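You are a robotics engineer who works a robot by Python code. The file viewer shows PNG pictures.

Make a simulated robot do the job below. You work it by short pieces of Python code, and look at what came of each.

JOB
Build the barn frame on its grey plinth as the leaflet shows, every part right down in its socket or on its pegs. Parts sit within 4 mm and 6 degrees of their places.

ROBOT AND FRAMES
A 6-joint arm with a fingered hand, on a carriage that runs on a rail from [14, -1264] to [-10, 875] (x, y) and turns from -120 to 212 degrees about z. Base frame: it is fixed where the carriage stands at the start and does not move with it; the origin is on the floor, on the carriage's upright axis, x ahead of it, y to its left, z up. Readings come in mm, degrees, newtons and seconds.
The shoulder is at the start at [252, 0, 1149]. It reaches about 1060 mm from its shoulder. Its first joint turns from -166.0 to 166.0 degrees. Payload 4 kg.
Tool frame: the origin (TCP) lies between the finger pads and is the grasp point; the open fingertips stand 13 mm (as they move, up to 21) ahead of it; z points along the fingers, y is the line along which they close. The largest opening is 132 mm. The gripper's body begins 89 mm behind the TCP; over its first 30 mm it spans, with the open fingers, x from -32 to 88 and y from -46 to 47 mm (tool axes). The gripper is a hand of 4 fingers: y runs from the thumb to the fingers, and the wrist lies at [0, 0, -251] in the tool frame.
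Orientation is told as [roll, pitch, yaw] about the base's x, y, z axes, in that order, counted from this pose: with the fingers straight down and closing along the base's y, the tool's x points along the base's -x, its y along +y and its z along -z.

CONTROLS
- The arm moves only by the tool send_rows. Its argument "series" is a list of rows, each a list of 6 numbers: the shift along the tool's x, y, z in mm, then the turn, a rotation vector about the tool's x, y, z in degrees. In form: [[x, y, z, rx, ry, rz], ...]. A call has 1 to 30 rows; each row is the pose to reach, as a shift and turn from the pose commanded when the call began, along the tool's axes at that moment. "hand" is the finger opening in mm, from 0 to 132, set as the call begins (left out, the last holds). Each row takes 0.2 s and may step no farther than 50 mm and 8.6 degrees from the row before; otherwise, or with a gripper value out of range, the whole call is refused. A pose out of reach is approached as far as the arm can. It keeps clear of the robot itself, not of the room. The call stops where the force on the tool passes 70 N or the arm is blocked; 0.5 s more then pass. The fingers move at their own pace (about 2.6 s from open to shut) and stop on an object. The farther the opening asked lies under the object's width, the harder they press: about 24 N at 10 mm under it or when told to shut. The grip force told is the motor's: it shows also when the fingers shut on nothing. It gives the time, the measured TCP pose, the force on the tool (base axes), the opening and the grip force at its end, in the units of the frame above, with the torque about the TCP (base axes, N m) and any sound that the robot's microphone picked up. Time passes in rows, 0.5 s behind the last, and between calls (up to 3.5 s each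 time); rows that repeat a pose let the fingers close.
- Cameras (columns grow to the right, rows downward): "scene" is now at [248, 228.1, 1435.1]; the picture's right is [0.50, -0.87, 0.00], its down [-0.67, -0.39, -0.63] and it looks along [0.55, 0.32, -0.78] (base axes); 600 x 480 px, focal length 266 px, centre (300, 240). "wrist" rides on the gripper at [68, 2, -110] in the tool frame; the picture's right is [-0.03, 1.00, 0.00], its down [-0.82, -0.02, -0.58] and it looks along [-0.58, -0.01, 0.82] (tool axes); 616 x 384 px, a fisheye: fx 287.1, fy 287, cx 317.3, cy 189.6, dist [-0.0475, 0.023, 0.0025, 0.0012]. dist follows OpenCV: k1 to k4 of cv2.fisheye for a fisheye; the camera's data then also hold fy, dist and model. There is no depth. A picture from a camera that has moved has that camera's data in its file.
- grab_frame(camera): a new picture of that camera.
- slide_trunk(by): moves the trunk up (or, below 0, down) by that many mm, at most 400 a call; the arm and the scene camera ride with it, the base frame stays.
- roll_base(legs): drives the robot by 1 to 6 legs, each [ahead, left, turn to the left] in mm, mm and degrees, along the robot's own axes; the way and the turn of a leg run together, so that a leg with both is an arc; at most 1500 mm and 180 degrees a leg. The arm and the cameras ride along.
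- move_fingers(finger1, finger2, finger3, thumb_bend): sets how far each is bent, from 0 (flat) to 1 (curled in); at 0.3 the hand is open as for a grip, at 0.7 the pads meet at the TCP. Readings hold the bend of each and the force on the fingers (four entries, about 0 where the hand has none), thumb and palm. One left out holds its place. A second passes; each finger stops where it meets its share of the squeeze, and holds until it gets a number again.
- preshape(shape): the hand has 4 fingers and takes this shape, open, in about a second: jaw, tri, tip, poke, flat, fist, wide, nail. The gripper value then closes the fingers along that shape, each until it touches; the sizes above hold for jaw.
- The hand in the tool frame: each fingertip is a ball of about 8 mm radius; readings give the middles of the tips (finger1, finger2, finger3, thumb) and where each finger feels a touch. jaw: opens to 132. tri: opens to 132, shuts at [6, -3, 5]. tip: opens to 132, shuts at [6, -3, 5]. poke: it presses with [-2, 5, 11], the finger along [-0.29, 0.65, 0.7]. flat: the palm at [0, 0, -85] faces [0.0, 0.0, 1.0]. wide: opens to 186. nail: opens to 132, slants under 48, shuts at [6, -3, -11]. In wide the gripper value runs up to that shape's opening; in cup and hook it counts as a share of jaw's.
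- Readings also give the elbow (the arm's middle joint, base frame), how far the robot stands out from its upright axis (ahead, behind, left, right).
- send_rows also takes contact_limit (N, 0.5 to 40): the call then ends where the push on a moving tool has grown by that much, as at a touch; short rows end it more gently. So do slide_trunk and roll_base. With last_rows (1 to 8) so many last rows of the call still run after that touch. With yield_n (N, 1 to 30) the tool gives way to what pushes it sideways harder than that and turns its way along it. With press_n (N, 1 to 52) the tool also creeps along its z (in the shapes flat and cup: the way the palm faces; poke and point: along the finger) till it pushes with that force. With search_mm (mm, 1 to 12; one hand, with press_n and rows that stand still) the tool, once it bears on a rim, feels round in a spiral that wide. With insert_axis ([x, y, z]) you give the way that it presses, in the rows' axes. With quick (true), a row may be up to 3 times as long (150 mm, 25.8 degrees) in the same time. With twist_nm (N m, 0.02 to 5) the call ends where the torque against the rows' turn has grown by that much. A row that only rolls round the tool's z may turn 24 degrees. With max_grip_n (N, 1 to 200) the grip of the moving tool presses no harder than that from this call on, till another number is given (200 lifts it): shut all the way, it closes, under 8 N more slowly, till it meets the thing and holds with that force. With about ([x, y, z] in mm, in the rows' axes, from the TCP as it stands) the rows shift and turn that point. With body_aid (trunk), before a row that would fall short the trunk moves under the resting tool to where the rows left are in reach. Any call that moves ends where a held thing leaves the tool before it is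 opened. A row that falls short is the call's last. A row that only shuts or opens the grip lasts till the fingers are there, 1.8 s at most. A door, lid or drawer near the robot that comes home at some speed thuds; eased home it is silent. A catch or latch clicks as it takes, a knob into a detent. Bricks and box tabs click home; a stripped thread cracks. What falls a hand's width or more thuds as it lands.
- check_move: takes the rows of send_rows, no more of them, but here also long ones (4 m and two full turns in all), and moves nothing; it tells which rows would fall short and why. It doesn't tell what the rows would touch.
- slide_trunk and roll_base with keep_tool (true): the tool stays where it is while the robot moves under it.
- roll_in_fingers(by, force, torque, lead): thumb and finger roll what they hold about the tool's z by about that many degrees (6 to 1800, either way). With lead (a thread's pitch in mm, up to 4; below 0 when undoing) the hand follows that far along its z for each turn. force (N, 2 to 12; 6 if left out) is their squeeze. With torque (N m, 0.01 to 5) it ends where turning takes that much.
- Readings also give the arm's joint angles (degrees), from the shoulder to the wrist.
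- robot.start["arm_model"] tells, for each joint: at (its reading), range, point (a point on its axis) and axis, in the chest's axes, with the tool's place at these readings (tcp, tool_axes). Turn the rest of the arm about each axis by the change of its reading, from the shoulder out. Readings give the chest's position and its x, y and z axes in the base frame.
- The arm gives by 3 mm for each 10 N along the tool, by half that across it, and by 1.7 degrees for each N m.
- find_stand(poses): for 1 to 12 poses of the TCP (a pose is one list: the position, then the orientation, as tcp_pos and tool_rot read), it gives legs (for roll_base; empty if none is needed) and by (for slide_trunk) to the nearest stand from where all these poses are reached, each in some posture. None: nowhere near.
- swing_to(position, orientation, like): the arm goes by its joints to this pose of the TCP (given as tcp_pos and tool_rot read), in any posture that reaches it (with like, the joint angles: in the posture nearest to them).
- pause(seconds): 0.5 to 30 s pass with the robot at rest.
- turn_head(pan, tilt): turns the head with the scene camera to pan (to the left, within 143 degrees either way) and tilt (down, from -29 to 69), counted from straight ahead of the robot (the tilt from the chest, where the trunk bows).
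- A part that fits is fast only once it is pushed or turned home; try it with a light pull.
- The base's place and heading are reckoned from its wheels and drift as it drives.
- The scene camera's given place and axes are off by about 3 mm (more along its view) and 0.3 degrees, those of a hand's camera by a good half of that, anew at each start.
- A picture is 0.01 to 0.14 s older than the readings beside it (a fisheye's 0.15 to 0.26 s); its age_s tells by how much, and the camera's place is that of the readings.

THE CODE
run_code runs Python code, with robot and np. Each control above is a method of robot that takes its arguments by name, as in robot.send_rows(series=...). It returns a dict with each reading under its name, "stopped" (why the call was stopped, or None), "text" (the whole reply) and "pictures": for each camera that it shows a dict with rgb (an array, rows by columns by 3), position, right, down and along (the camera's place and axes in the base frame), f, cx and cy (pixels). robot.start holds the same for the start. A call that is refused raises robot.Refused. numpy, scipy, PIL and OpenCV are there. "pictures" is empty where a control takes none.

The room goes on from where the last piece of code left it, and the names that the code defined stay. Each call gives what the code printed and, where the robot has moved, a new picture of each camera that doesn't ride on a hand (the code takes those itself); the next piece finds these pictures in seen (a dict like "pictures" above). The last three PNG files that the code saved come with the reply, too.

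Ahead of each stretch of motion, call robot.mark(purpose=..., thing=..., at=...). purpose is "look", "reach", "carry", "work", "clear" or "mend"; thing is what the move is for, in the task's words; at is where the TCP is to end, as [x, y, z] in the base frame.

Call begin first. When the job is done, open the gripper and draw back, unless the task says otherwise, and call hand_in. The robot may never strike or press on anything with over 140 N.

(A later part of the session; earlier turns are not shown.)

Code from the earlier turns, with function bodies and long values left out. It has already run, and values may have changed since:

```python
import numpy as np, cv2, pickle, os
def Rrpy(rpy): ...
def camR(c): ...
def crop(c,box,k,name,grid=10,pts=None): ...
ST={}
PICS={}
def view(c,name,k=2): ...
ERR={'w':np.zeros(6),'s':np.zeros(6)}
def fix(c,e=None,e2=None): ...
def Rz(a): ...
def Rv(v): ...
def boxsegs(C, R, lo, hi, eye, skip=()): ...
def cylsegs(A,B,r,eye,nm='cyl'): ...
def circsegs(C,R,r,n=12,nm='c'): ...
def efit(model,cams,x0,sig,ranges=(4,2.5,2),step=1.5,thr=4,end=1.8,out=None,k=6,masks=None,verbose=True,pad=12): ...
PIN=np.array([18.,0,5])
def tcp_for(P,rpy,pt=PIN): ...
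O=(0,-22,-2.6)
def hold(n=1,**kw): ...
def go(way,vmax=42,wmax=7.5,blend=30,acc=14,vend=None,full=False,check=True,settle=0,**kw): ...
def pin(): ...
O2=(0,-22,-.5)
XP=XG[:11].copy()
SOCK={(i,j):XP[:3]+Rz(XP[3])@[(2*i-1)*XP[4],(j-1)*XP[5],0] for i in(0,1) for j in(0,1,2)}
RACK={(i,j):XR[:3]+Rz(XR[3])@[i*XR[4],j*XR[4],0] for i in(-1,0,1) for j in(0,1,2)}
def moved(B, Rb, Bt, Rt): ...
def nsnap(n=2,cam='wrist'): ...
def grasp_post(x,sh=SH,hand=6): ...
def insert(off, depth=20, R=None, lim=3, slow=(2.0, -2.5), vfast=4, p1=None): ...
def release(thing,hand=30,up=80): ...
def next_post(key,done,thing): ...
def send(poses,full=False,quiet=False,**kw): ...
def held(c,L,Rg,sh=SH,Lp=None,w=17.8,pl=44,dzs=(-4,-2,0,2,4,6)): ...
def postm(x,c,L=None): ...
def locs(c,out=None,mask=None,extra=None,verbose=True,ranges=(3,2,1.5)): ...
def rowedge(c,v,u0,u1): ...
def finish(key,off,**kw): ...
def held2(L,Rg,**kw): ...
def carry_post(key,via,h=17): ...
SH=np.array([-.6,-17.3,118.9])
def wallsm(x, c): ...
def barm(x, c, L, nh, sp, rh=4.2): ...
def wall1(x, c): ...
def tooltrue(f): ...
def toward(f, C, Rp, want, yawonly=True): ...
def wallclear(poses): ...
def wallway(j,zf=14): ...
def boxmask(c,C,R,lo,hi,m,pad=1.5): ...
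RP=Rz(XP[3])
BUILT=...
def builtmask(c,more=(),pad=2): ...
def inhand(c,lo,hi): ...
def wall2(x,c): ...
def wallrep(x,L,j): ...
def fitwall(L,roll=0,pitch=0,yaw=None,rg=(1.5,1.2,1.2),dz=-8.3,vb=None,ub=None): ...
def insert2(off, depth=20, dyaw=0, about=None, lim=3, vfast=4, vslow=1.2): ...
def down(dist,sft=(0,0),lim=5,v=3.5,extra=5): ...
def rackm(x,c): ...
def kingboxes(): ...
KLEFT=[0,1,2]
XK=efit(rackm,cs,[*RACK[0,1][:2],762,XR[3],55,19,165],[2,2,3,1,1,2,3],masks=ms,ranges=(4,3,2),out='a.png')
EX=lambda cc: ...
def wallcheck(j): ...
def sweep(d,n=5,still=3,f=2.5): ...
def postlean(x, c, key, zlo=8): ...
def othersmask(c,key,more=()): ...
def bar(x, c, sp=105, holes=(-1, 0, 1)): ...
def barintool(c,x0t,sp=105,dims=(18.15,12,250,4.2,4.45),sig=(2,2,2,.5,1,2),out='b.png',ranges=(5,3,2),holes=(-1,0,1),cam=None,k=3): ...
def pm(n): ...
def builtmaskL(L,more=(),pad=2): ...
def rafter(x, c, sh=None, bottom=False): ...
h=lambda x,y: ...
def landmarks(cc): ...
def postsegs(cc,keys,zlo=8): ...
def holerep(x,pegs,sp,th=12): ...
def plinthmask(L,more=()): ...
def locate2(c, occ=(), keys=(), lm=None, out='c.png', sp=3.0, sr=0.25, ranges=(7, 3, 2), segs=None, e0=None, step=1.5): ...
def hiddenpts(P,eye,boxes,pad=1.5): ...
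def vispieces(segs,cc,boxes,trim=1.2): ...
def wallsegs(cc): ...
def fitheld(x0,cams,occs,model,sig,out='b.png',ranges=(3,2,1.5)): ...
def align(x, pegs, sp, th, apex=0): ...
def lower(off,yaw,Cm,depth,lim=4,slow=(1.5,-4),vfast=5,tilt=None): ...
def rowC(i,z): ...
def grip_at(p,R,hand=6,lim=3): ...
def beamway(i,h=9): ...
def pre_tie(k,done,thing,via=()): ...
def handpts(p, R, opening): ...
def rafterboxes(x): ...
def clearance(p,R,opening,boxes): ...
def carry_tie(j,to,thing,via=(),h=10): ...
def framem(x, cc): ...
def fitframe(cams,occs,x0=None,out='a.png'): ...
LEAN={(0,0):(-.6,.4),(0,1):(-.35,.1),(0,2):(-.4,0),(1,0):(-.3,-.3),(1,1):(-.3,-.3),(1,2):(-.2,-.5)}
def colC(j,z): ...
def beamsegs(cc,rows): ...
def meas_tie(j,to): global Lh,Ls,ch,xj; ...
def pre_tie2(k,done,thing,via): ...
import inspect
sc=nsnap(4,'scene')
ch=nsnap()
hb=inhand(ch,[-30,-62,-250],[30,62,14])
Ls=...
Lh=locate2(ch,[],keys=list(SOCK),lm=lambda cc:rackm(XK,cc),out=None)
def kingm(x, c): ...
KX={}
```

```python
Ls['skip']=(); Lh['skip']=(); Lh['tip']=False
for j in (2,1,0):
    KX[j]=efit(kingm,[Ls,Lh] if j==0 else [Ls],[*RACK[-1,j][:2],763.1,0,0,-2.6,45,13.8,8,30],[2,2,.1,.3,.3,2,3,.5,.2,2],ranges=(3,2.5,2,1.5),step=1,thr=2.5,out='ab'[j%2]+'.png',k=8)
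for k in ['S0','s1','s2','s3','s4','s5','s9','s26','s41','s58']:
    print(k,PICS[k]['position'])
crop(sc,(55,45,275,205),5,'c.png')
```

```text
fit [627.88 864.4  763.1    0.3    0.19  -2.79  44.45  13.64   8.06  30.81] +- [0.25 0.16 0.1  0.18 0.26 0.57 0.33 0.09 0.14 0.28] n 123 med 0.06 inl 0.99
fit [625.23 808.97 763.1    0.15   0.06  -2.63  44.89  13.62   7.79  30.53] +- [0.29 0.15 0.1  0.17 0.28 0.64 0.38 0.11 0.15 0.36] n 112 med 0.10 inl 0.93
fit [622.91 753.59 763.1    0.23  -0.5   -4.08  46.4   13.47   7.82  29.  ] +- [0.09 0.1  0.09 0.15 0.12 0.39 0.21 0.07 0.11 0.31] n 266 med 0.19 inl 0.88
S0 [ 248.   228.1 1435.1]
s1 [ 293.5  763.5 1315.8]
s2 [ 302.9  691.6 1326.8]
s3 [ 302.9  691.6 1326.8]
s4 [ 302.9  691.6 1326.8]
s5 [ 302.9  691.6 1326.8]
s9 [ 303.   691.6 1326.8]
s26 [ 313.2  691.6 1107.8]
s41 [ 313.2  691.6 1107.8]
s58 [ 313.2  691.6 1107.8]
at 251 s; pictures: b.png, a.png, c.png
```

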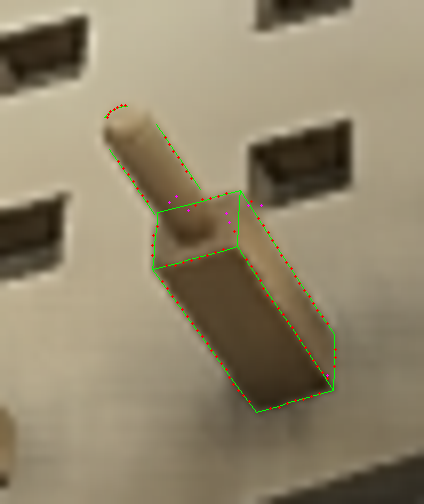

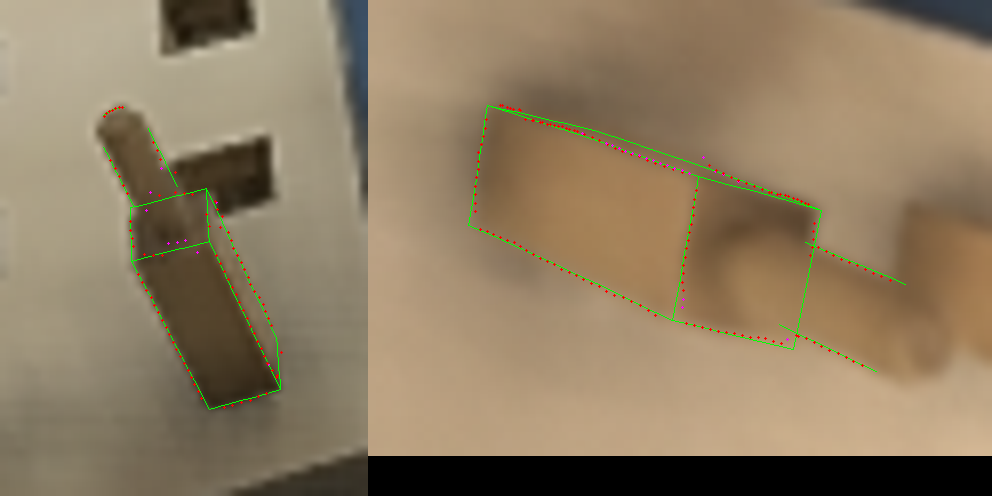

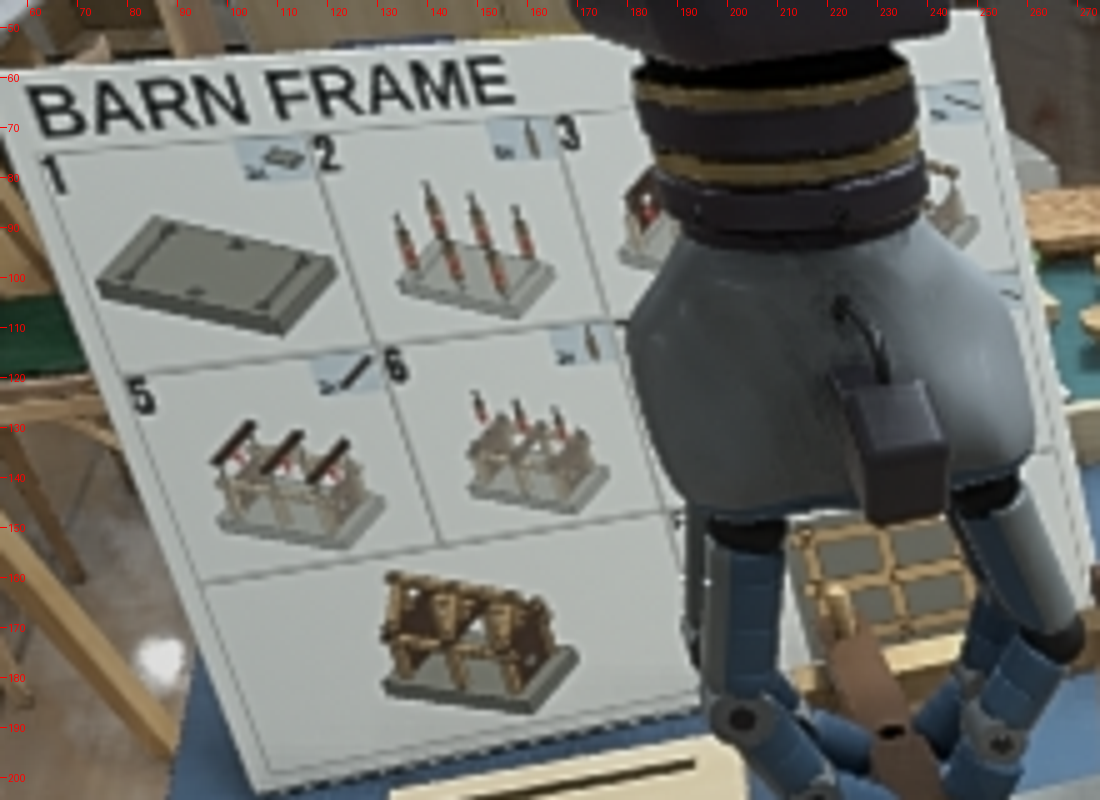

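```python
KP={0:np.array([622.7,753.6,763.1]),1:np.array([625.2,808.9,763.1]),2:np.array([627.8,864.3,763.1])}
def kingboxes(): return [b for j in KLEFT for b in ((KP[j],Rz(-2.6),[-7,-7,0],[7,7,45]),(KP[j],Rz(-2.6),[-4,-4,45],[4,4,75]))]
KD=16
for dz in (80,50,32,15,0):
    P=KP[0]+[0,0,45-KD+dz]; print(dz,clearance(tcp_for(P,O),Rrpy(O),26,kingboxes()[2:]),clearance(tcp_for(P,O),Rrpy(O),26,kingboxes()[:2]),clearance(tcp_for(P,O),Rrpy(O),26,BUILT))
for j in range(3):
    P=colC(j,878.25)+[0,0,45-KD]; print(j,P,clearance(tcp_for(P,O2),Rrpy(O2),26,BUILT))
print(len(BUILT)); print(ST['p'])
```

```text
80 (36.1, 1, [624.0, 775.0, 872.0]) (28.5, 1, [624.0, 775.0, 872.0]) (51.5, 14, [614.0, 717.0, 889.0])
50 (15.1, 1, [619.0, 788.0, 855.0]) (8.0, 1, [624.0, 775.0, 842.0]) (40.8, 14, [605.0, 708.0, 881.0])
32 (5.2, 1, [618.0, 791.0, 841.0]) (7.5, 1, [624.0, 775.0, 824.0]) (36.2, 14, [603.0, 706.0, 869.0])
15 (2.6, 1, [613.0, 796.0, 835.0]) (4.5, 0, [624.0, 775.0, 807.0]) (35.3, 14, [636.0, 705.0, 865.0])
0 (1.6, 0, [616.0, 793.0, 814.0]) (4.5, 0, [624.0, 775.0, 792.0]) (35.3, 14, [636.0, 705.0, 850.0])
0 [685.55 430.4  907.25] (21.9, 16, [685.0, 409.0, 907.0])
1 [686.42 535.39 907.25] (21.9, 17, [686.0, 514.0, 907.0])
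2 [687.28 640.39 907.25] (21.9, 18, [687.0, 619.0, 907.0])
19
[667.1 639.4 877. ]
at 251 s; pictures: none, as the robot has not moved
```

```python
for KD in (10,12,14):
  for op in (22,24):
    print(KD,op,[clearance(tcp_for(KP[0]+[0,0,45-KD+dz],O),Rrpy(O),op,kingboxes()[2:])[:2] for dz in (32,24,16,8,0)])
pb=[(np.r_[RACK[0,1][:2],763],Rz(-2.6),[-9,-9,0],[9,9,81]),(np.r_[RACK[0,1][:2],763],Rz(-2.6),[-4,-4,81],[4,4,125])]
print('posts',[clearance(tcp_for(RACK[0,0]+[0,0,-12+dz],O),Rrpy(O),30,pb)[:2] for dz in (32,24,16,8,0)])
```

```text
10 22 [(8.7, 1), (6.1, 1), (4.2, 1), (3.4, 1), (3.3, 1)]
10 24 [(8.0, 1), (5.5, 1), (3.7, 1), (3.0, 1), (3.0, 1)]
12 22 [(7.8, 1), (5.4, 1), (3.8, 1), (3.3, 1), (3.3, 1)]
12 24 [(7.1, 1), (4.8, 1), (3.3, 1), (3.0, 1), (3.0, 1)]
14 22 [(7.2, 1), (5.0, 1), (3.7, 1), (3.3, 1), (3.3, 1)]
14 24 [(6.4, 1), (4.3, 1), (3.1, 1), (3.0, 1), (2.8, 0)]
posts [(1.9, 1), (1.5, 1), (1.5, 1), (1.5, 1), (-0.8, 0)]
at 251 s; pictures: none, as the robot has not moved
```

```python
KD=12
def pre_king(j,via,done,dz=32):
    release(done,hand=24)
    P=KP[j]+[0,0,45-KD]
    robot.mark(purpose='reach',thing='king post',at=tcp_for(P,O).tolist())
    r=go(via+[(tcp_for(P+[0,0,85],O),O),(tcp_for(P+[0,0,dz],O),O)],vmax=40,acc=12,vend=8,blend=24,settle=2)
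    return meas_king(j)
def meas_king(j):
    global Lk
    c=nsnap(); view(c,'a.png')
    Lk=locate2(c,kingboxes(),keys=list(SOCK),lm=lambda cc:rackm(XK,cc)+beamsegs(cc,(0,1)),out='c.png'); Lk['skip']=(); Lk['tip']=False
    x=efit(kingm,[Lk],[*KP[j],0,0,-2.6,45,13.8,8,30],[1,1,.1,.4,.4,2,.5,.2,.2,.1],ranges=(4,2.5,2,1.5),step=1,thr=2.5,out='b.png',k=6)
    S=x[:3]+Rv(x[3:6])@[0,0,45]; d=S-(Lk['position']+camR(Lk).T@SH); print('d',d,'pin',pin()); return x,d
p=ST['p']
x,d=pre_king(0,[(p+[0,0,25],None),(p+[-4,8,50],None)],'third tie')
```

```text
t 254.9 stop: None | p [636.2, 753.0, 836.4] rot [0.1, -22.1, -2.4] | F [1.0, -0.1, -0.3] T [-0.02, 0.03, 0.01] | gap 22.5 grip 0.1
    mean force: [-0.17, -0.18, -0.4] / joints allow a turn about the tool's z of: [200.0, -140.0]
    arrival error [-1.3   0.07 -3.08] [ 0.09 -0.1   0.24]
fit [-0.17 -0.61  0.63 -0.11  0.17  0.07] +- [0.07 0.06 0.03 0.02 0.01 0.01] n 1049 med 0.23 inl 0.91
   correction [ 0.19 -0.17 -0.86] [ 0.14 -0.12  0.1 ]
fit [622.72 753.9  763.1    0.27   0.24  -2.47  45.04  13.79   7.93  30.  ] +- [0.09 0.06 0.1  0.07 0.28 0.31 0.29 0.05 0.07 0.1 ] n 216 med 0.12 inl 0.93
d [  1.14  -0.2  -30.27] pin [621.91 753.6  826.22]
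at 255 s; pictures: scene, a.png, c.png, b.png
```

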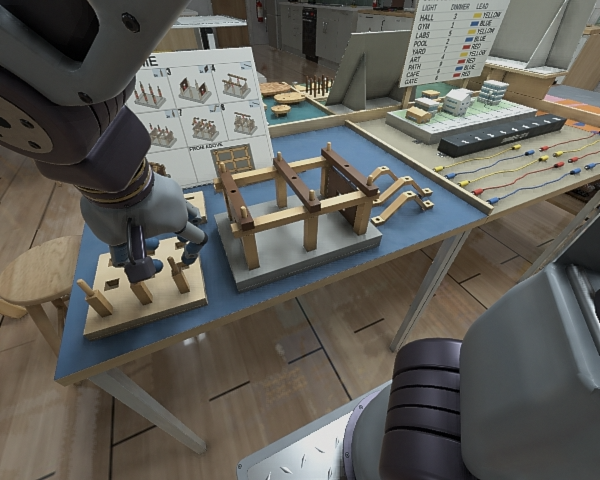

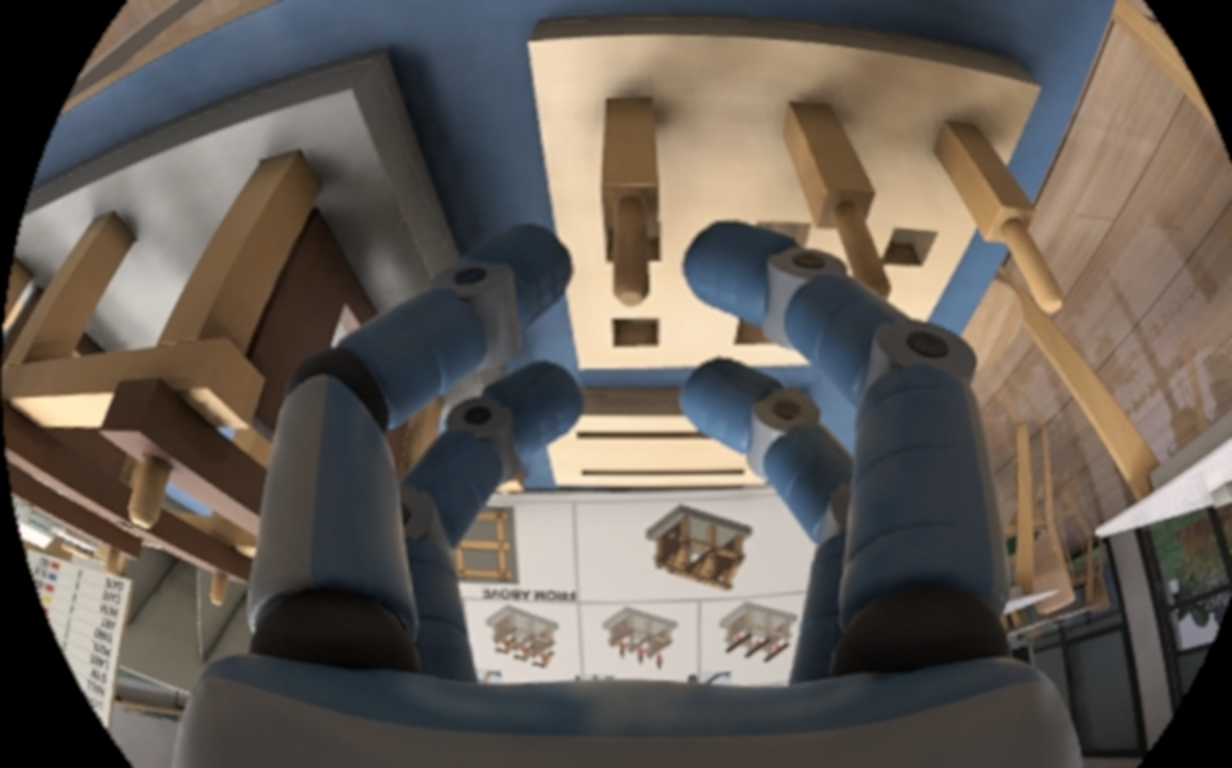

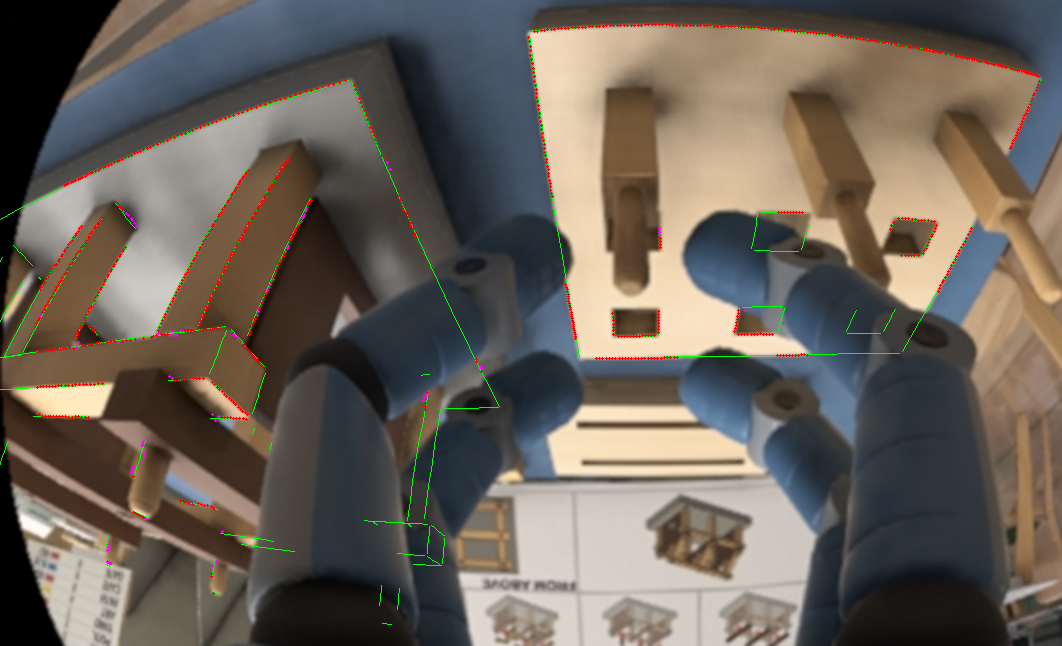

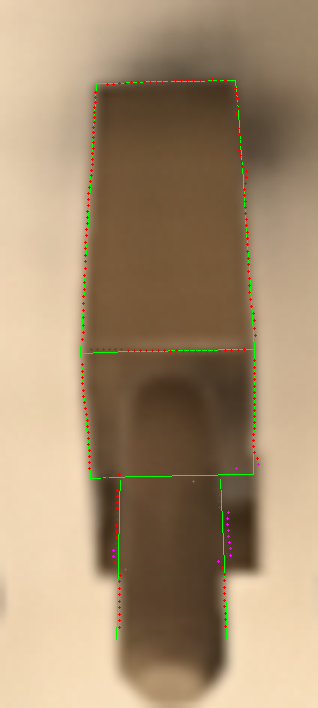

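```python
def grasp_king(d,hand=2):
    p=ST['p']+d
    r=go([(p+[0,0,-d[2]*.6],None),(p,None)],vmax=8,acc=5,blend=5,contact_limit=5)
    if r['stopped']: raise RuntimeError('touch')
    r=hold(1,hand=hand,full=True)
    if r['grip_force']<5: raise RuntimeError('no grip')
    return nsnap()
LPK=13
def carry_king(k,j,via,h=11):
    KLEFT.remove(k); H=colC(j,878.25); P=H+[0,0,45-KD+LPK+h]; T=tcp_for(P,O2,PIN+[0,.5,0])
    robot.mark(purpose='carry',thing='king post',at=(T-[0,0,LPK+h]).tolist())
    way=[(ST['p']+[0,0,25],None),(ST['p']+[0,0,60],None)]+[(tcp_for(v,O2),O2) for v in via]+[(T+[0,0,8],O2),(T,O2)]
    r=go(way,vmax=36,acc=7,vend=7,blend=22,settle=2,full=True)
cg=grasp_king(d); Rin=ST['R'].T@Rz(-2.6); zg=ST['pm'][2]
carry_king(0,0,[(640,728,930),(678,660,957),(686,500,952)])
ch=nsnap(); sc=nsnap(4,'scene'); view(ch,'a.png'); crop(sc,(290,110,400,220),8,'b.png'); view(cg,'c.png')
```

```text
t 256.6 stop: None | p [638.9, 756.1, 808.4] rot [0.1, -22.1, -2.4] | F [-0.1, -0.5, 0.8] T [0.02, -0.01, 0.04] | gap 22.5 grip 0.1
    joints allow a turn about the tool's z of: [200.0, -140.0]
t 257.7 stop: None | p [638.9, 756.2, 808.7] rot [0.1, -22.1, -2.4] | F [0.7, 0.2, -0.3] T [0.0, -0.01, -0.02] | gap 5.2 grip 21.9
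   ff [2.5, 0.1, 0.1, 0.0, 2.5, 0.0] tips [[17.6, 14.0, 5.7], [-17.9, 7.2, 4.1], [-17.3, -7.7, 5.4], [18.2, -12.1, 4.7]] bend [0.66, 0.7, 0.7, 0.68]
    mean force: [0.07, 0.19, 0.35] / touch: [[17.9, 7.7, 5.2], -, -, [18.6, -6.0, 5.7]] / joints allow a turn about the tool's z of: [200.0, -140.0]
t 261.9 stop: None | p [700.9, 428.3, 947.9] rot [0.2, -21.9, -0.9] | F [-0.9, -0.1, -0.6] T [0.03, -0.02, 0.01] | gap 5.4 grip 23.1
   ff [22.2, 0.0, 0.0, 0.0, 22.2, 0.0] tips [[17.8, 14.3, 5.0], [-18.2, 4.8, 2.9], [-18.0, -4.8, 2.6], [17.7, -9.7, 5.1]] bend [0.67, 0.72, 0.72, 0.68]
    mean force: [0.29, 0.42, -0.16] / touch: [[17.6, 9.0, 5.3], -, -, [17.7, -5.1, 6.0]] / joints allow a turn about the tool's z of: [280.0, -60.0]
    arrival error [ 0.54 -1.47  1.27] [ 0.19  0.1  -0.33]
at 262 s; pictures: scene, a.png, b.png, c.png
```

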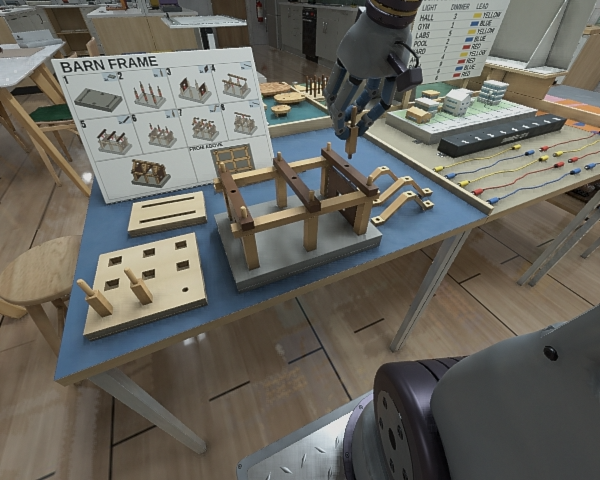

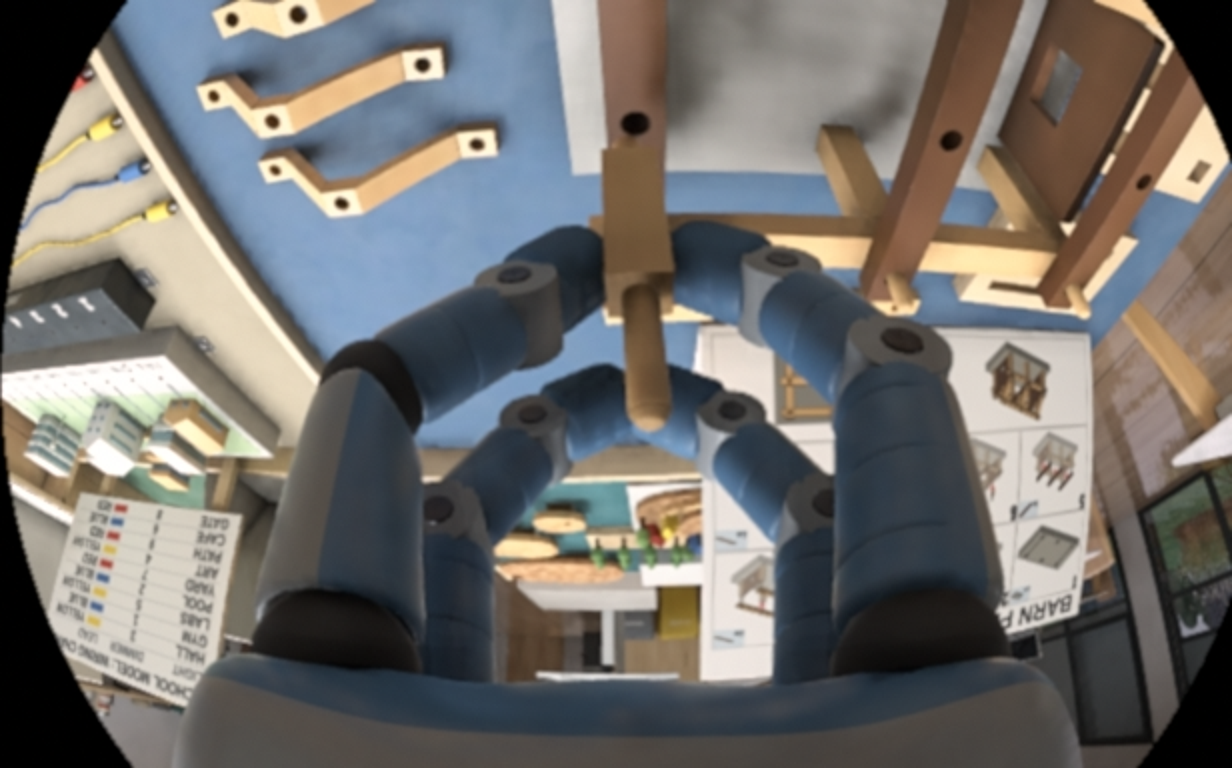

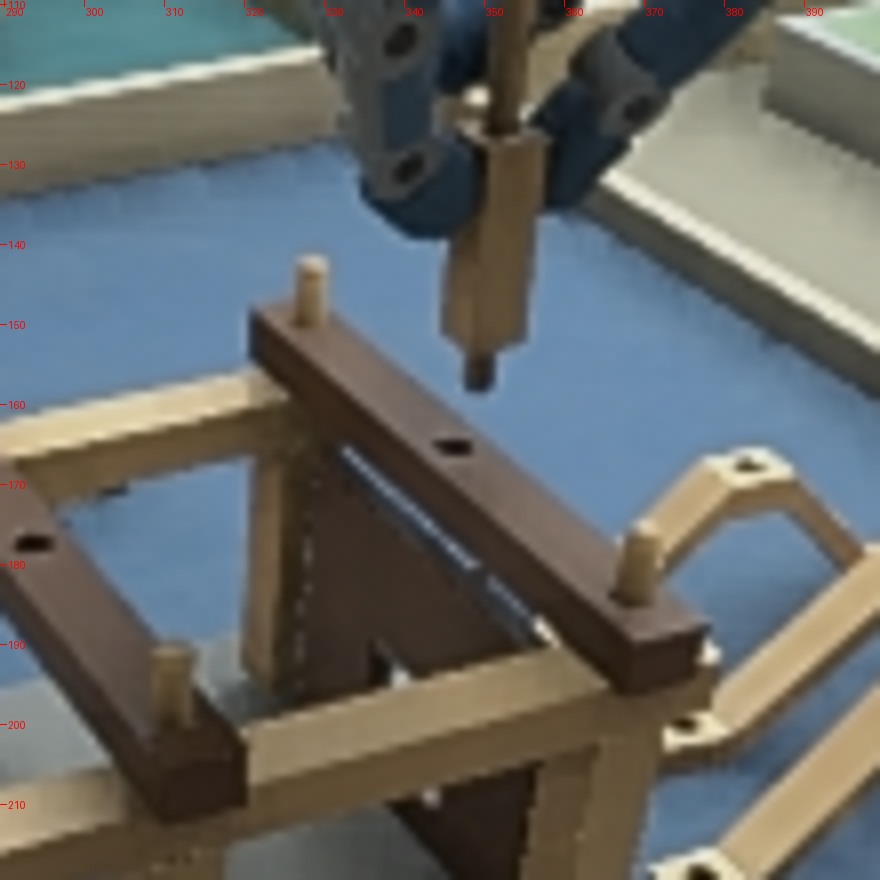

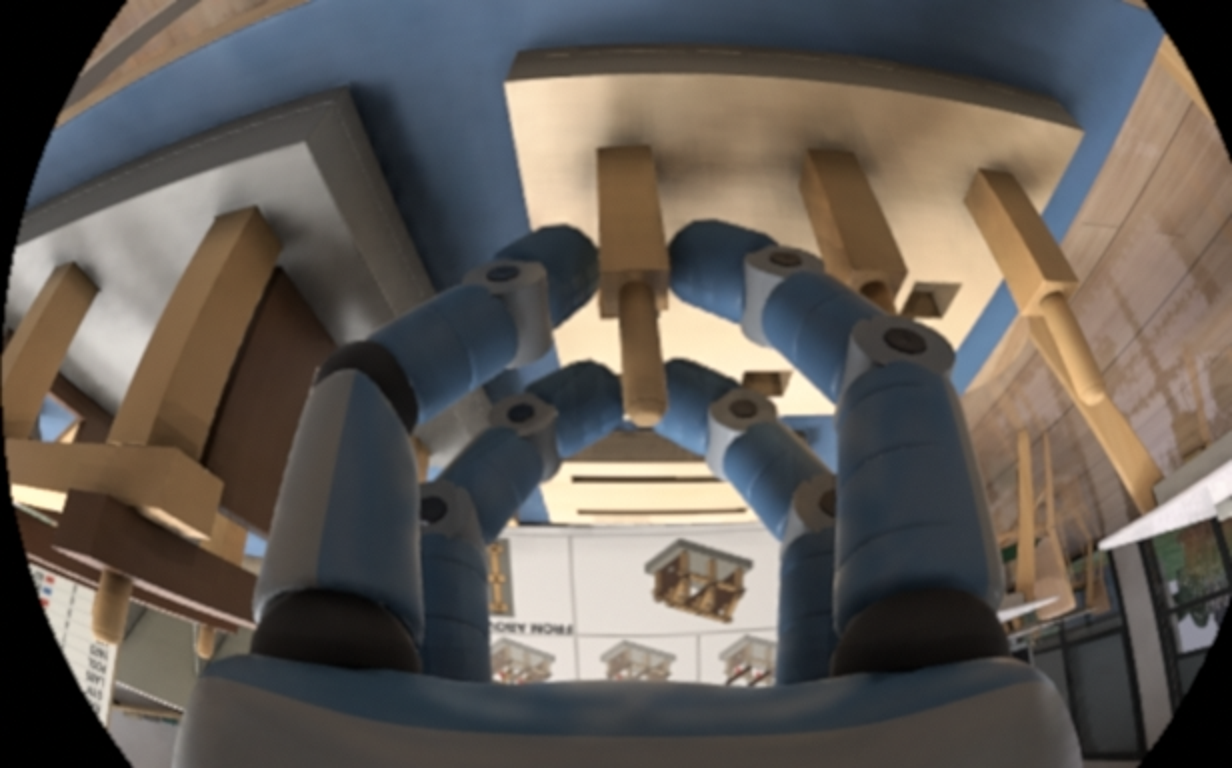

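```python
TIE={j:np.r_[colC(j,878.25),0,0,XP[3],17.9,14,170.3,4.4,4.25] for j in range(3)}
def tiesegs(cc,js=(0,1,2),holes=(0,)):
    return [(a,b,(n[0] if n[0]=='c' else 't')+'T%d'%j+n) for j in js for a,b,n in bar(TIE[j],cc,70,holes)]
def kingh(x,c):
    # as kingm, with the lower peg (x[10] long)
    C=np.array(x[:3]);R=Rv(x[3:6]); o=kingm(x,c)
    if not c.get('model'):
        o+=cylsegs(C-R@[0,0,3],C-R@[0,0,x[10]-1.5],x[8]/2,c['position'],'h')
        e=R.T@(c['position']-C); a0=np.arctan2(e[1],e[0]); an=a0+np.radians(np.linspace(-50,50,8))
        P=C+np.c_[3*np.cos(an),3*np.sin(an),np.full(8,-x[10])]@R.T; o+=[(P[i],P[i+1],'cb%d'%i) for i in range(7)]
    return o
def kingbox(x): return (x[:3],Rv(x[3:6]),[-8,-8,-12],[8,8,77])
tp,tR=tooltrue(fix(ch)); x0=np.r_[tp+tR@PIN-[0,0,33],0,0,-.8,45,13.8,8,30,10]
hb=inhand(ch,[-30,-62,-250],[30,62,14])
Lh=locate2(ch,[kingbox(x0)],keys=list(SOCK),lm=lambda cc:beamsegs(cc,(0,1))+tiesegs(cc)+[s for s in landmarks(cc) if s[2][1]=='R'],ranges=(6,3,2))
Ls=locate2(sc,[kingbox(x0),hb],keys=list(SOCK),lm=lambda cc:beamsegs(cc,(0,1))+tiesegs(cc)+rackm(XK,cc),out='a.png',sp=4,sr=.4,ranges=(2.5,2,1.5),e0=ERR['s2'],step=1)
```

```text
fit [-1.07 -0.71  0.71 -0.22  0.12  0.13] +- [0.05 0.09 0.06 0.02 0.01 0.01] n 1579 med 0.20 inl 0.94
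   correction [ 0.17 -1.06 -0.99] [ 0.16 -0.23  0.03]
fit [ 2.08 -3.02  1.02 -0.01 -0.32  0.09] +- [0.15 0.15 0.08 0.02 0.02 0.01] n 2403 med 0.16 inl 0.93
   correction [ 1.7  -3.05  1.5 ] [ 0.27 -0.11  0.17]
at 262 s; pictures: c.png, a.png
```

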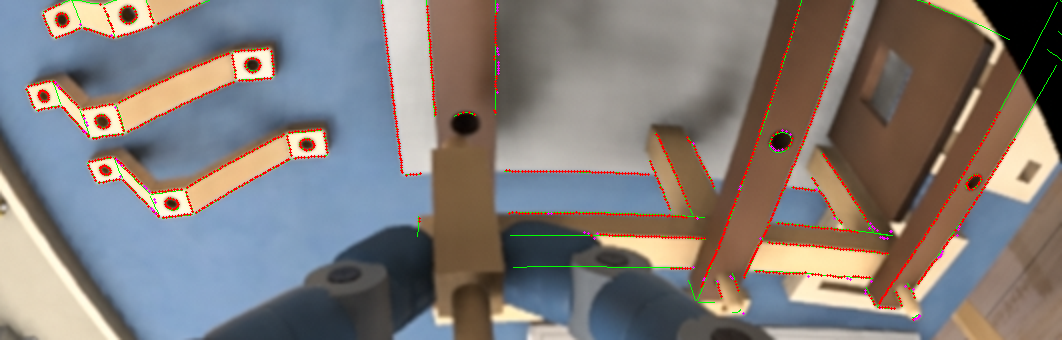

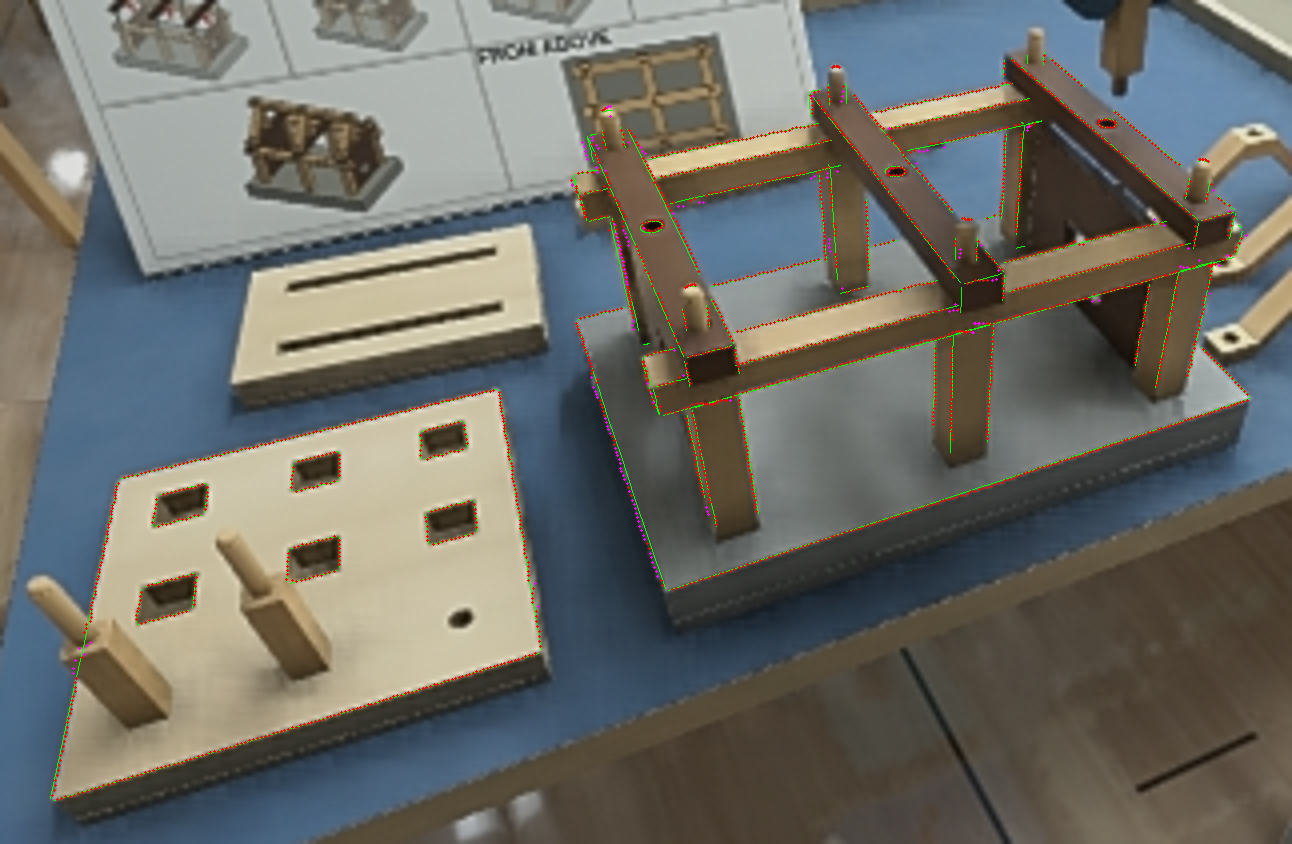

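```python
def holem(x,c): return circsegs(np.array([x[0],x[1],878.25]),np.eye(3),x[2],n=16,nm='c')
def rel_king(j,x0,Lh,Ls,lp=(10,2)):
    H=TIE[j][:3]; hs=[efit(holem,[L],[H[0],H[1],4.2],[2,2,.4],ranges=(2.5,2,1.5),step=.6,thr=3,masks=[np.zeros(L['rgb'].shape[:2],bool)],verbose=False) for L in(Lh,Ls)]
    print('hole seen at',[(h_[:2]-H[:2]).round(2).tolist()+[round(h_[2],2)] for h_ in hs])
    A,B=dict(Lh),dict(Ls)
    for L,h_ in zip((A,B),hs): L['position']=L['position']+np.r_[H[:2]-h_[:2],0]; L['skip']=()
    A['tip']=False; B['tip']=False; x0=x0.copy(); x0[10]=lp[0]; nm=[np.zeros(L['rgb'].shape[:2],bool) for L in(A,B)]
    xa=efit(kingh,[A],x0,[2,2,2,2,2,2,.1,.1,.1,.1,.1],ranges=(6,4,2.5,2),step=1,thr=2.5,masks=nm[:1]); xa[6:]=x0[6:]
    fb=np.zeros((480,600),np.uint8); boxmask(B,xa[:3]+[0,0,33],np.eye(3),[-8,7,-9],[8,40,45],fb,1)
    x=efit(kingh,[A,B],xa,[2,2,2,2,2,2,.1,.1,.1,.1,lp[1]],ranges=(3,2.5,2,1.5),step=.8,thr=2.5,masks=[nm[0],fb>0],out='b.png',k=8)
    F=x[:3]-Rv(x[3:6])@[0,0,x[10]]; print('peg end - hole',F-H,'lean',x[3:6],'shoulder in cam',camR(A)@(x[:3]+Rv(x[3:6])@[0,0,45]-A['position'])); return x,F-H
xk,off=rel_king(0,x0,Lh,Ls)
print('expected foot z',763.1+ST['pm'][2]-zg)
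```

```text
hole seen at [[-0.2, 0.01, np.float64(4.22)], [-0.12, 0.36, np.float64(4.06)]]
fit [683.8  428.69 904.12  -2.34   0.06  -0.82  44.94  14.02   8.    30.    10.  ] +- [0.33 0.06 0.41 0.06 0.22 0.27 0.1  0.07 0.05 0.1  0.1 ] n 280 med 0.20 inl 0.88
fit [683.26 428.66 904.84  -2.37  -0.27  -0.95  44.9   13.89   7.95  30.    11.14] +- [0.13 0.05 0.15 0.05 0.15 0.24 0.09 0.03 0.04 0.1  0.29] n 427 med 0.20 inl 0.91
peg end - hole [-2.24 -2.2  15.46] lean [-2.37 -0.27 -0.95] shoulder in cam [  0.97 -17.4  117.38]
expected foot z 902.3
at 262 s; pictures: b.png
```

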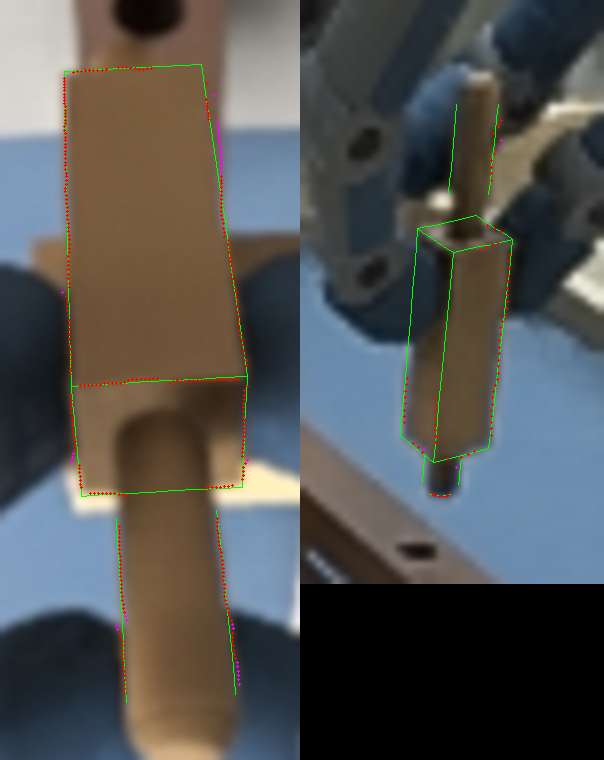

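```python
Lg=locate2(cg,[kingbox(np.r_[KP[j],0,0,-2.6]) for j in range(3)],keys=list(SOCK),lm=lambda cc:rackm(XK,cc)+beamsegs(cc,(0,1)),out=None); Lg['skip']=(); Lg['tip']=False
xg=efit(kingm,[Lg],[*KP[0],0,0,-2.6,45,13.8,8,30],[1,1,.1,1,.4,2,.5,.3,.2,.1],ranges=(4,2.5,2,1.5),step=1,thr=2.5,out='a.png',k=6,masks=[np.zeros((384,616),bool)])
print('shoulder in cam',camR(Lg)@(xg[:3]+Rv(xg[3:6])@[0,0,45]-Lg['position']),'foot in cam',camR(Lg)@(xg[:3]-Lg['position']))
print('now foot in cam',camR(Lh)@(xk[:3]-Lh['position']))
crop(sc,(338,140,362,170),30,'b.png',grid=5)
crop(ch,(295,50,340,90),18,'c.png',grid=5)
```

```text
fit [-1.7   1.01 -0.57 -0.13  0.1   0.03] +- [0.06 0.06 0.02 0.02 0.01 0.01] n 954 med 0.31 inl 0.89
   correction [-0.05 -1.72  1.14] [ 0.07 -0.13  0.06]
fit [623.18 753.9  763.12  -2.88  -1.24  -3.04  46.27  13.94   8.01  30.  ] +- [0.1  0.06 0.1  0.05 0.27 0.32 0.23 0.04 0.05 0.1 ] n 295 med 0.19 inl 0.83
shoulder in cam [ -0.12 -18.94 118.56] foot in cam [ -2.99 -56.23 143.59]
now foot in cam [ -1.48 -55.05 141.92]
at 262 s; pictures: a.png, b.png, c.png
```

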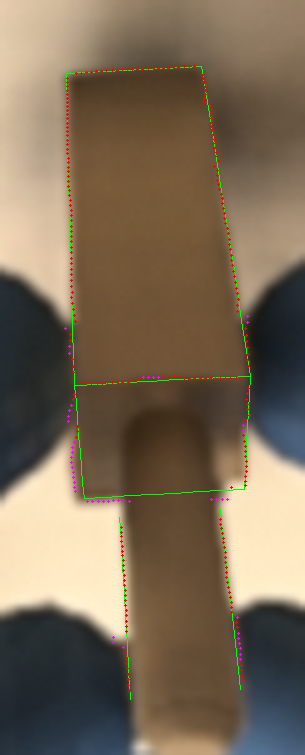

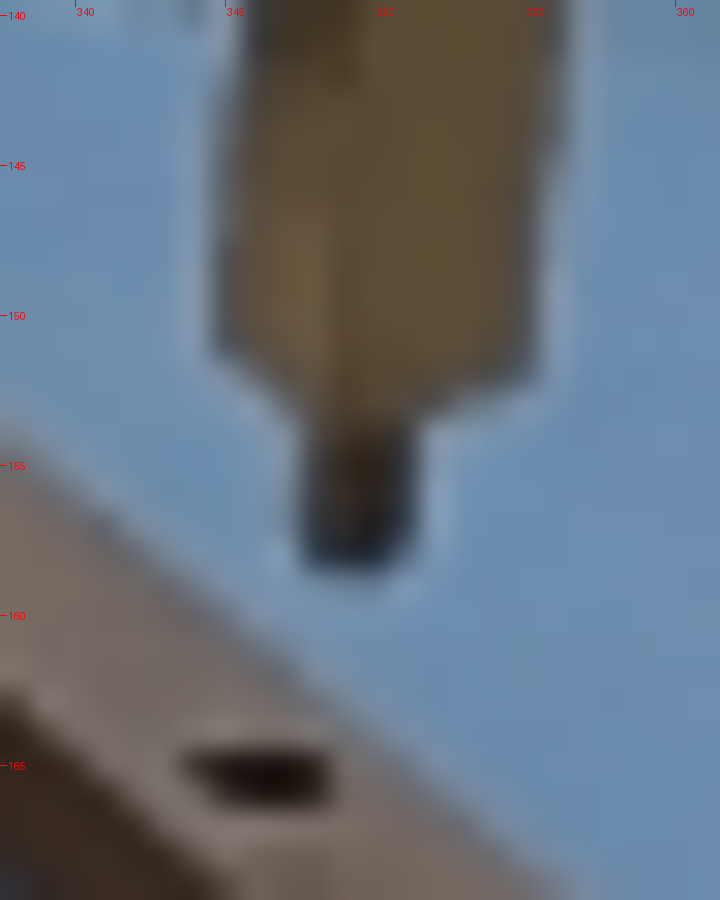

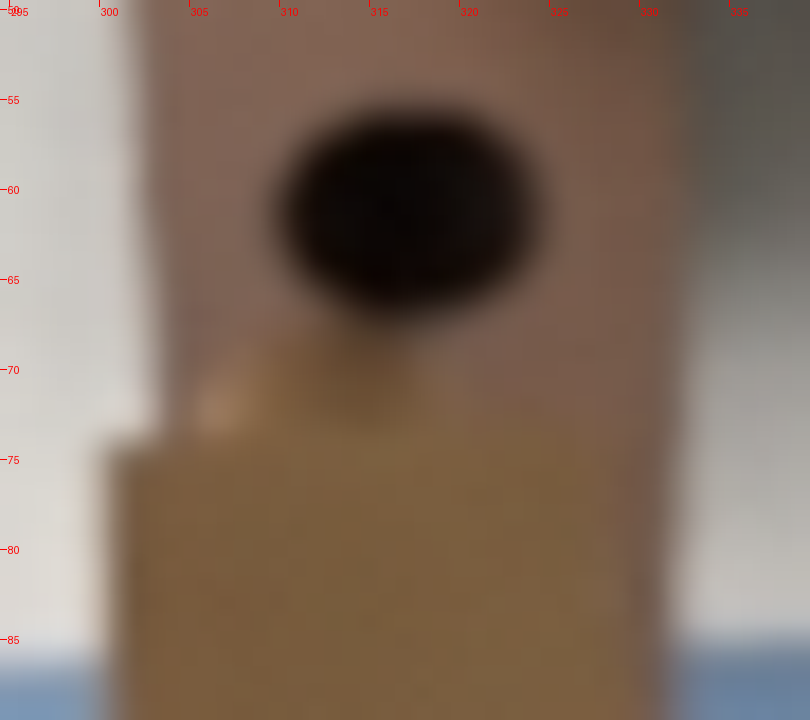

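```python
def seat_king(j,xk,off,dx=0,dz=0):
    H=TIE[j][:3]; o=off+[dx,0,dz]; Rk=Rv(xk[3:6]); p1,R1=moved(H+o,Rk,H,Rv([0,xk[4],XP[3]]) if abs(xk[4])<.7 else RP)
    return insert(o,depth=11.5,R=R1,p1=p1,slow=(2.5,-3),vfast=3.5)
dd=seat_king(0,xk,off,.4,-.6)
ch=nsnap(); sc=nsnap(4,'scene'); view(ch,'a.png'); crop(sc,(290,110,400,220),8,'b.png')
```

```text
t 265.3 stop: stopped in row 14: the force on the tool changed by as much as was asked; the commanded pose now lies on the row's line, as far along as the tool got | p [700.7, 429.2, 921.9] rot [2.2, -22.1, -0.8] | F [-0.9, 0.2, 0.5] T [0.0, 0.03, -0.02] | gap 5.7 grip 23.5
   ff [24.4, 0.0, 0.0, 0.1, 24.4, 0.0] tips [[18.3, 13.1, 5.5], [-18.2, 4.8, 2.9], [-18.0, -4.8, 2.6], [17.7, -9.7, 5.1]] bend [0.67, 0.72, 0.72, 0.68]
    touch: [[18.7, 9.6, 4.1], -, -, [17.7, -4.6, 5.2]] / joints allow a turn about the tool's z of: [290.0, -50.0] / stopped in row 14: the force on the tool changed by as much as was asked; the commanded pose now lies on the row's line, as far along as the tool got
depth reached 11.1 of 11.5
at 265 s; pictures: scene, a.png, b.png
```

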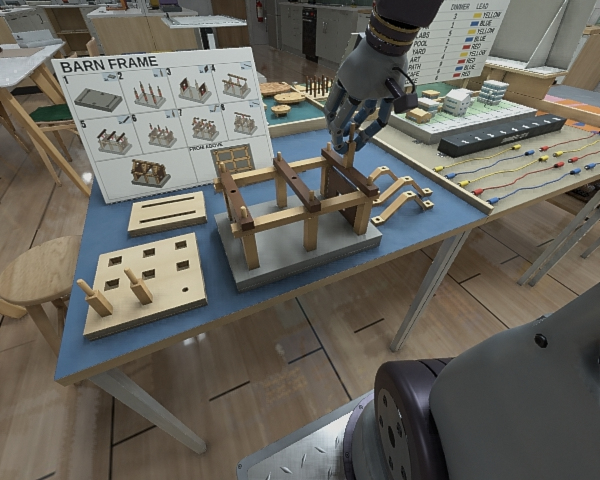

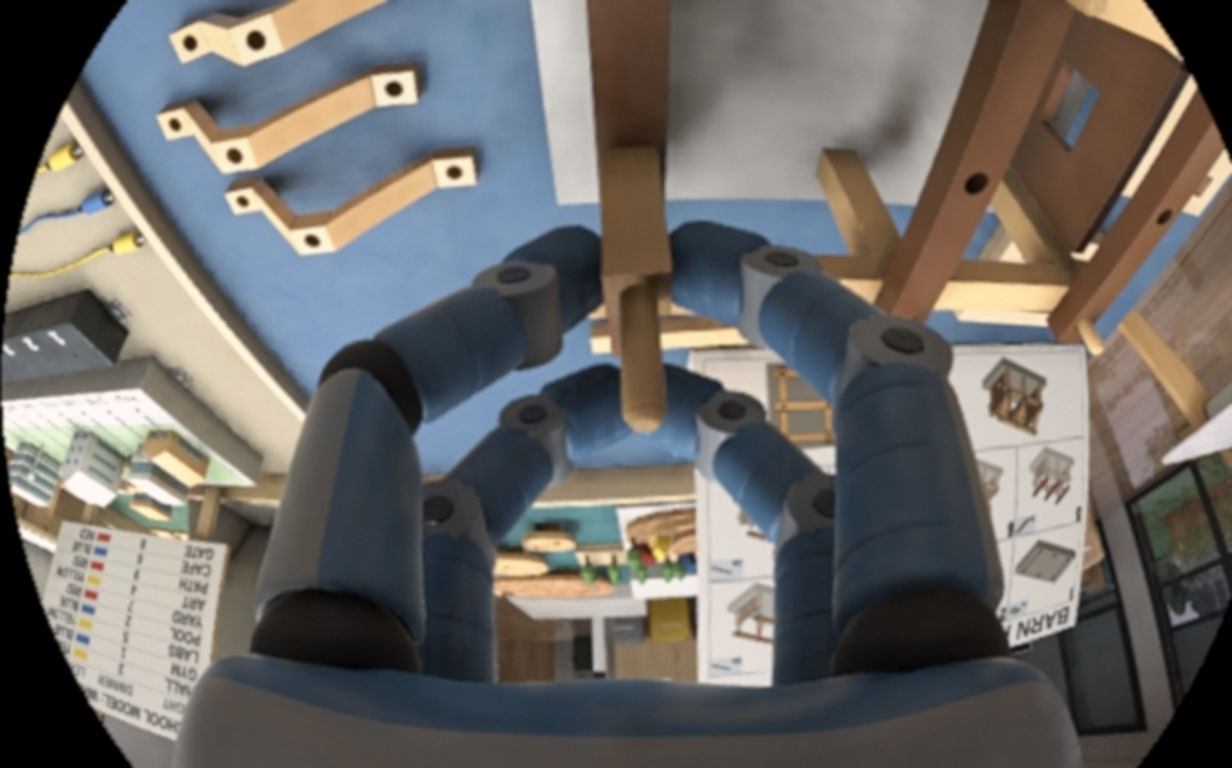

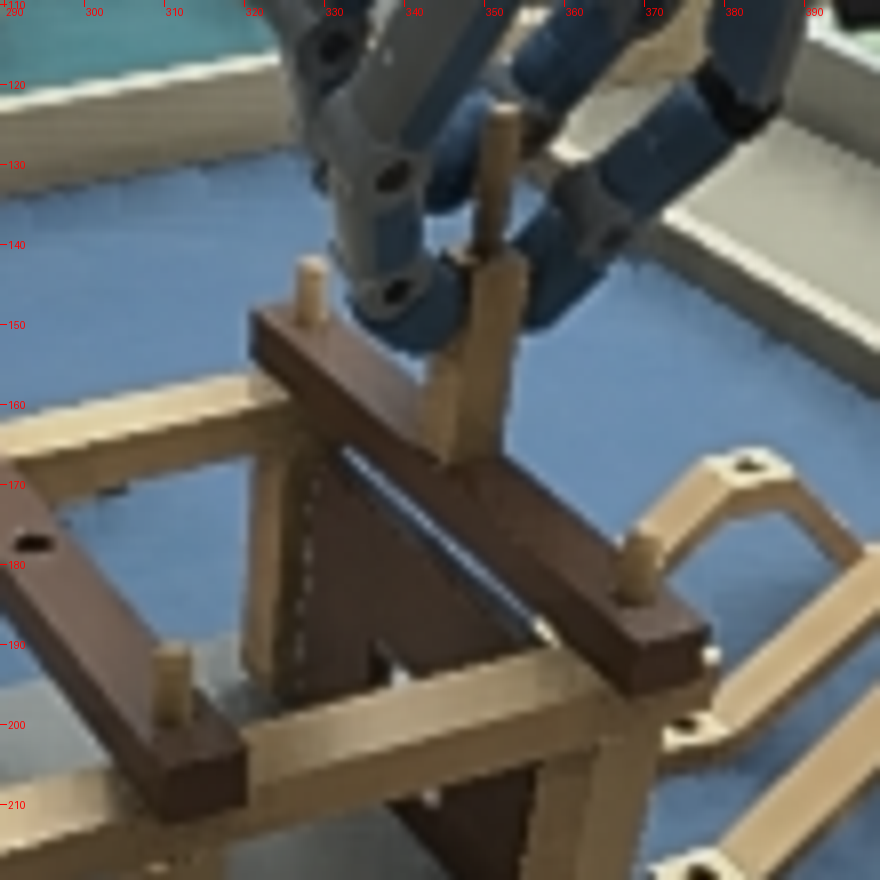

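```python
def cams_king(x0,rows=True):
    global ch,sc,Lh,Ls
    hb=inhand(ch,[-30,-62,-250],[30,62,14])
    Lh=locate2(ch,[kingbox(x0)],keys=list(SOCK),lm=lambda cc:beamsegs(cc,(0,1))+tiesegs(cc)+[s for s in landmarks(cc) if s[2][1]=='R'],ranges=(6,3,2),out=None)
    Ls=locate2(sc,[kingbox(x0),hb],keys=list(SOCK),lm=lambda cc:beamsegs(cc,(0,1))+tiesegs(cc)+rackm(XK,cc),out=None,sp=4,sr=.4,ranges=(2.5,2,1.5),e0=ERR['s2'],step=1)
def check_king(j):
    x0=np.r_[TIE[j][:3],0,0,-.5,45,13.9,8,30]; cams_king(x0)
    for L in(Lh,Ls): L['skip']=(); L['tip']=False
    return efit(kingm,[Lh,Ls],x0,[1,1,2,2,2,2,.1,.1,.1,.1],ranges=(3,2.5,2,1.5),step=.8,thr=2.5,masks=[np.zeros(L['rgb'].shape[:2],bool) for L in(Lh,Ls)],out='b.png',k=6)
xx=check_king(0); print(xx[:3]-TIE[0][:3])
```

```text
fit [ 0.36  0.23  1.48 -0.2   0.09  0.04] +- [0.03 0.08 0.05 0.02 0.01 0.01] n 1584 med 0.18 inl 0.95
   correction [ 1.38  0.36 -0.59] [ 0.07 -0.21  0.05]
fit [ 2.24 -3.13  1.23 -0.02 -0.35  0.09] +- [0.15 0.15 0.09 0.02 0.02 0.01] n 2323 med 0.16 inl 0.93
   correction [ 1.84 -3.29  1.45] [ 0.29 -0.11  0.19]
fit [684.88 429.58 878.2   -0.11   0.12  -0.06  44.87  14.16   8.    30.  ] +- [0.12 0.05 0.14 0.06 0.14 0.24 0.09 0.03 0.04 0.1 ] n 478 med 0.29 inl 0.81
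[-0.67 -0.81 -0.05]
at 265 s; pictures: b.png
```

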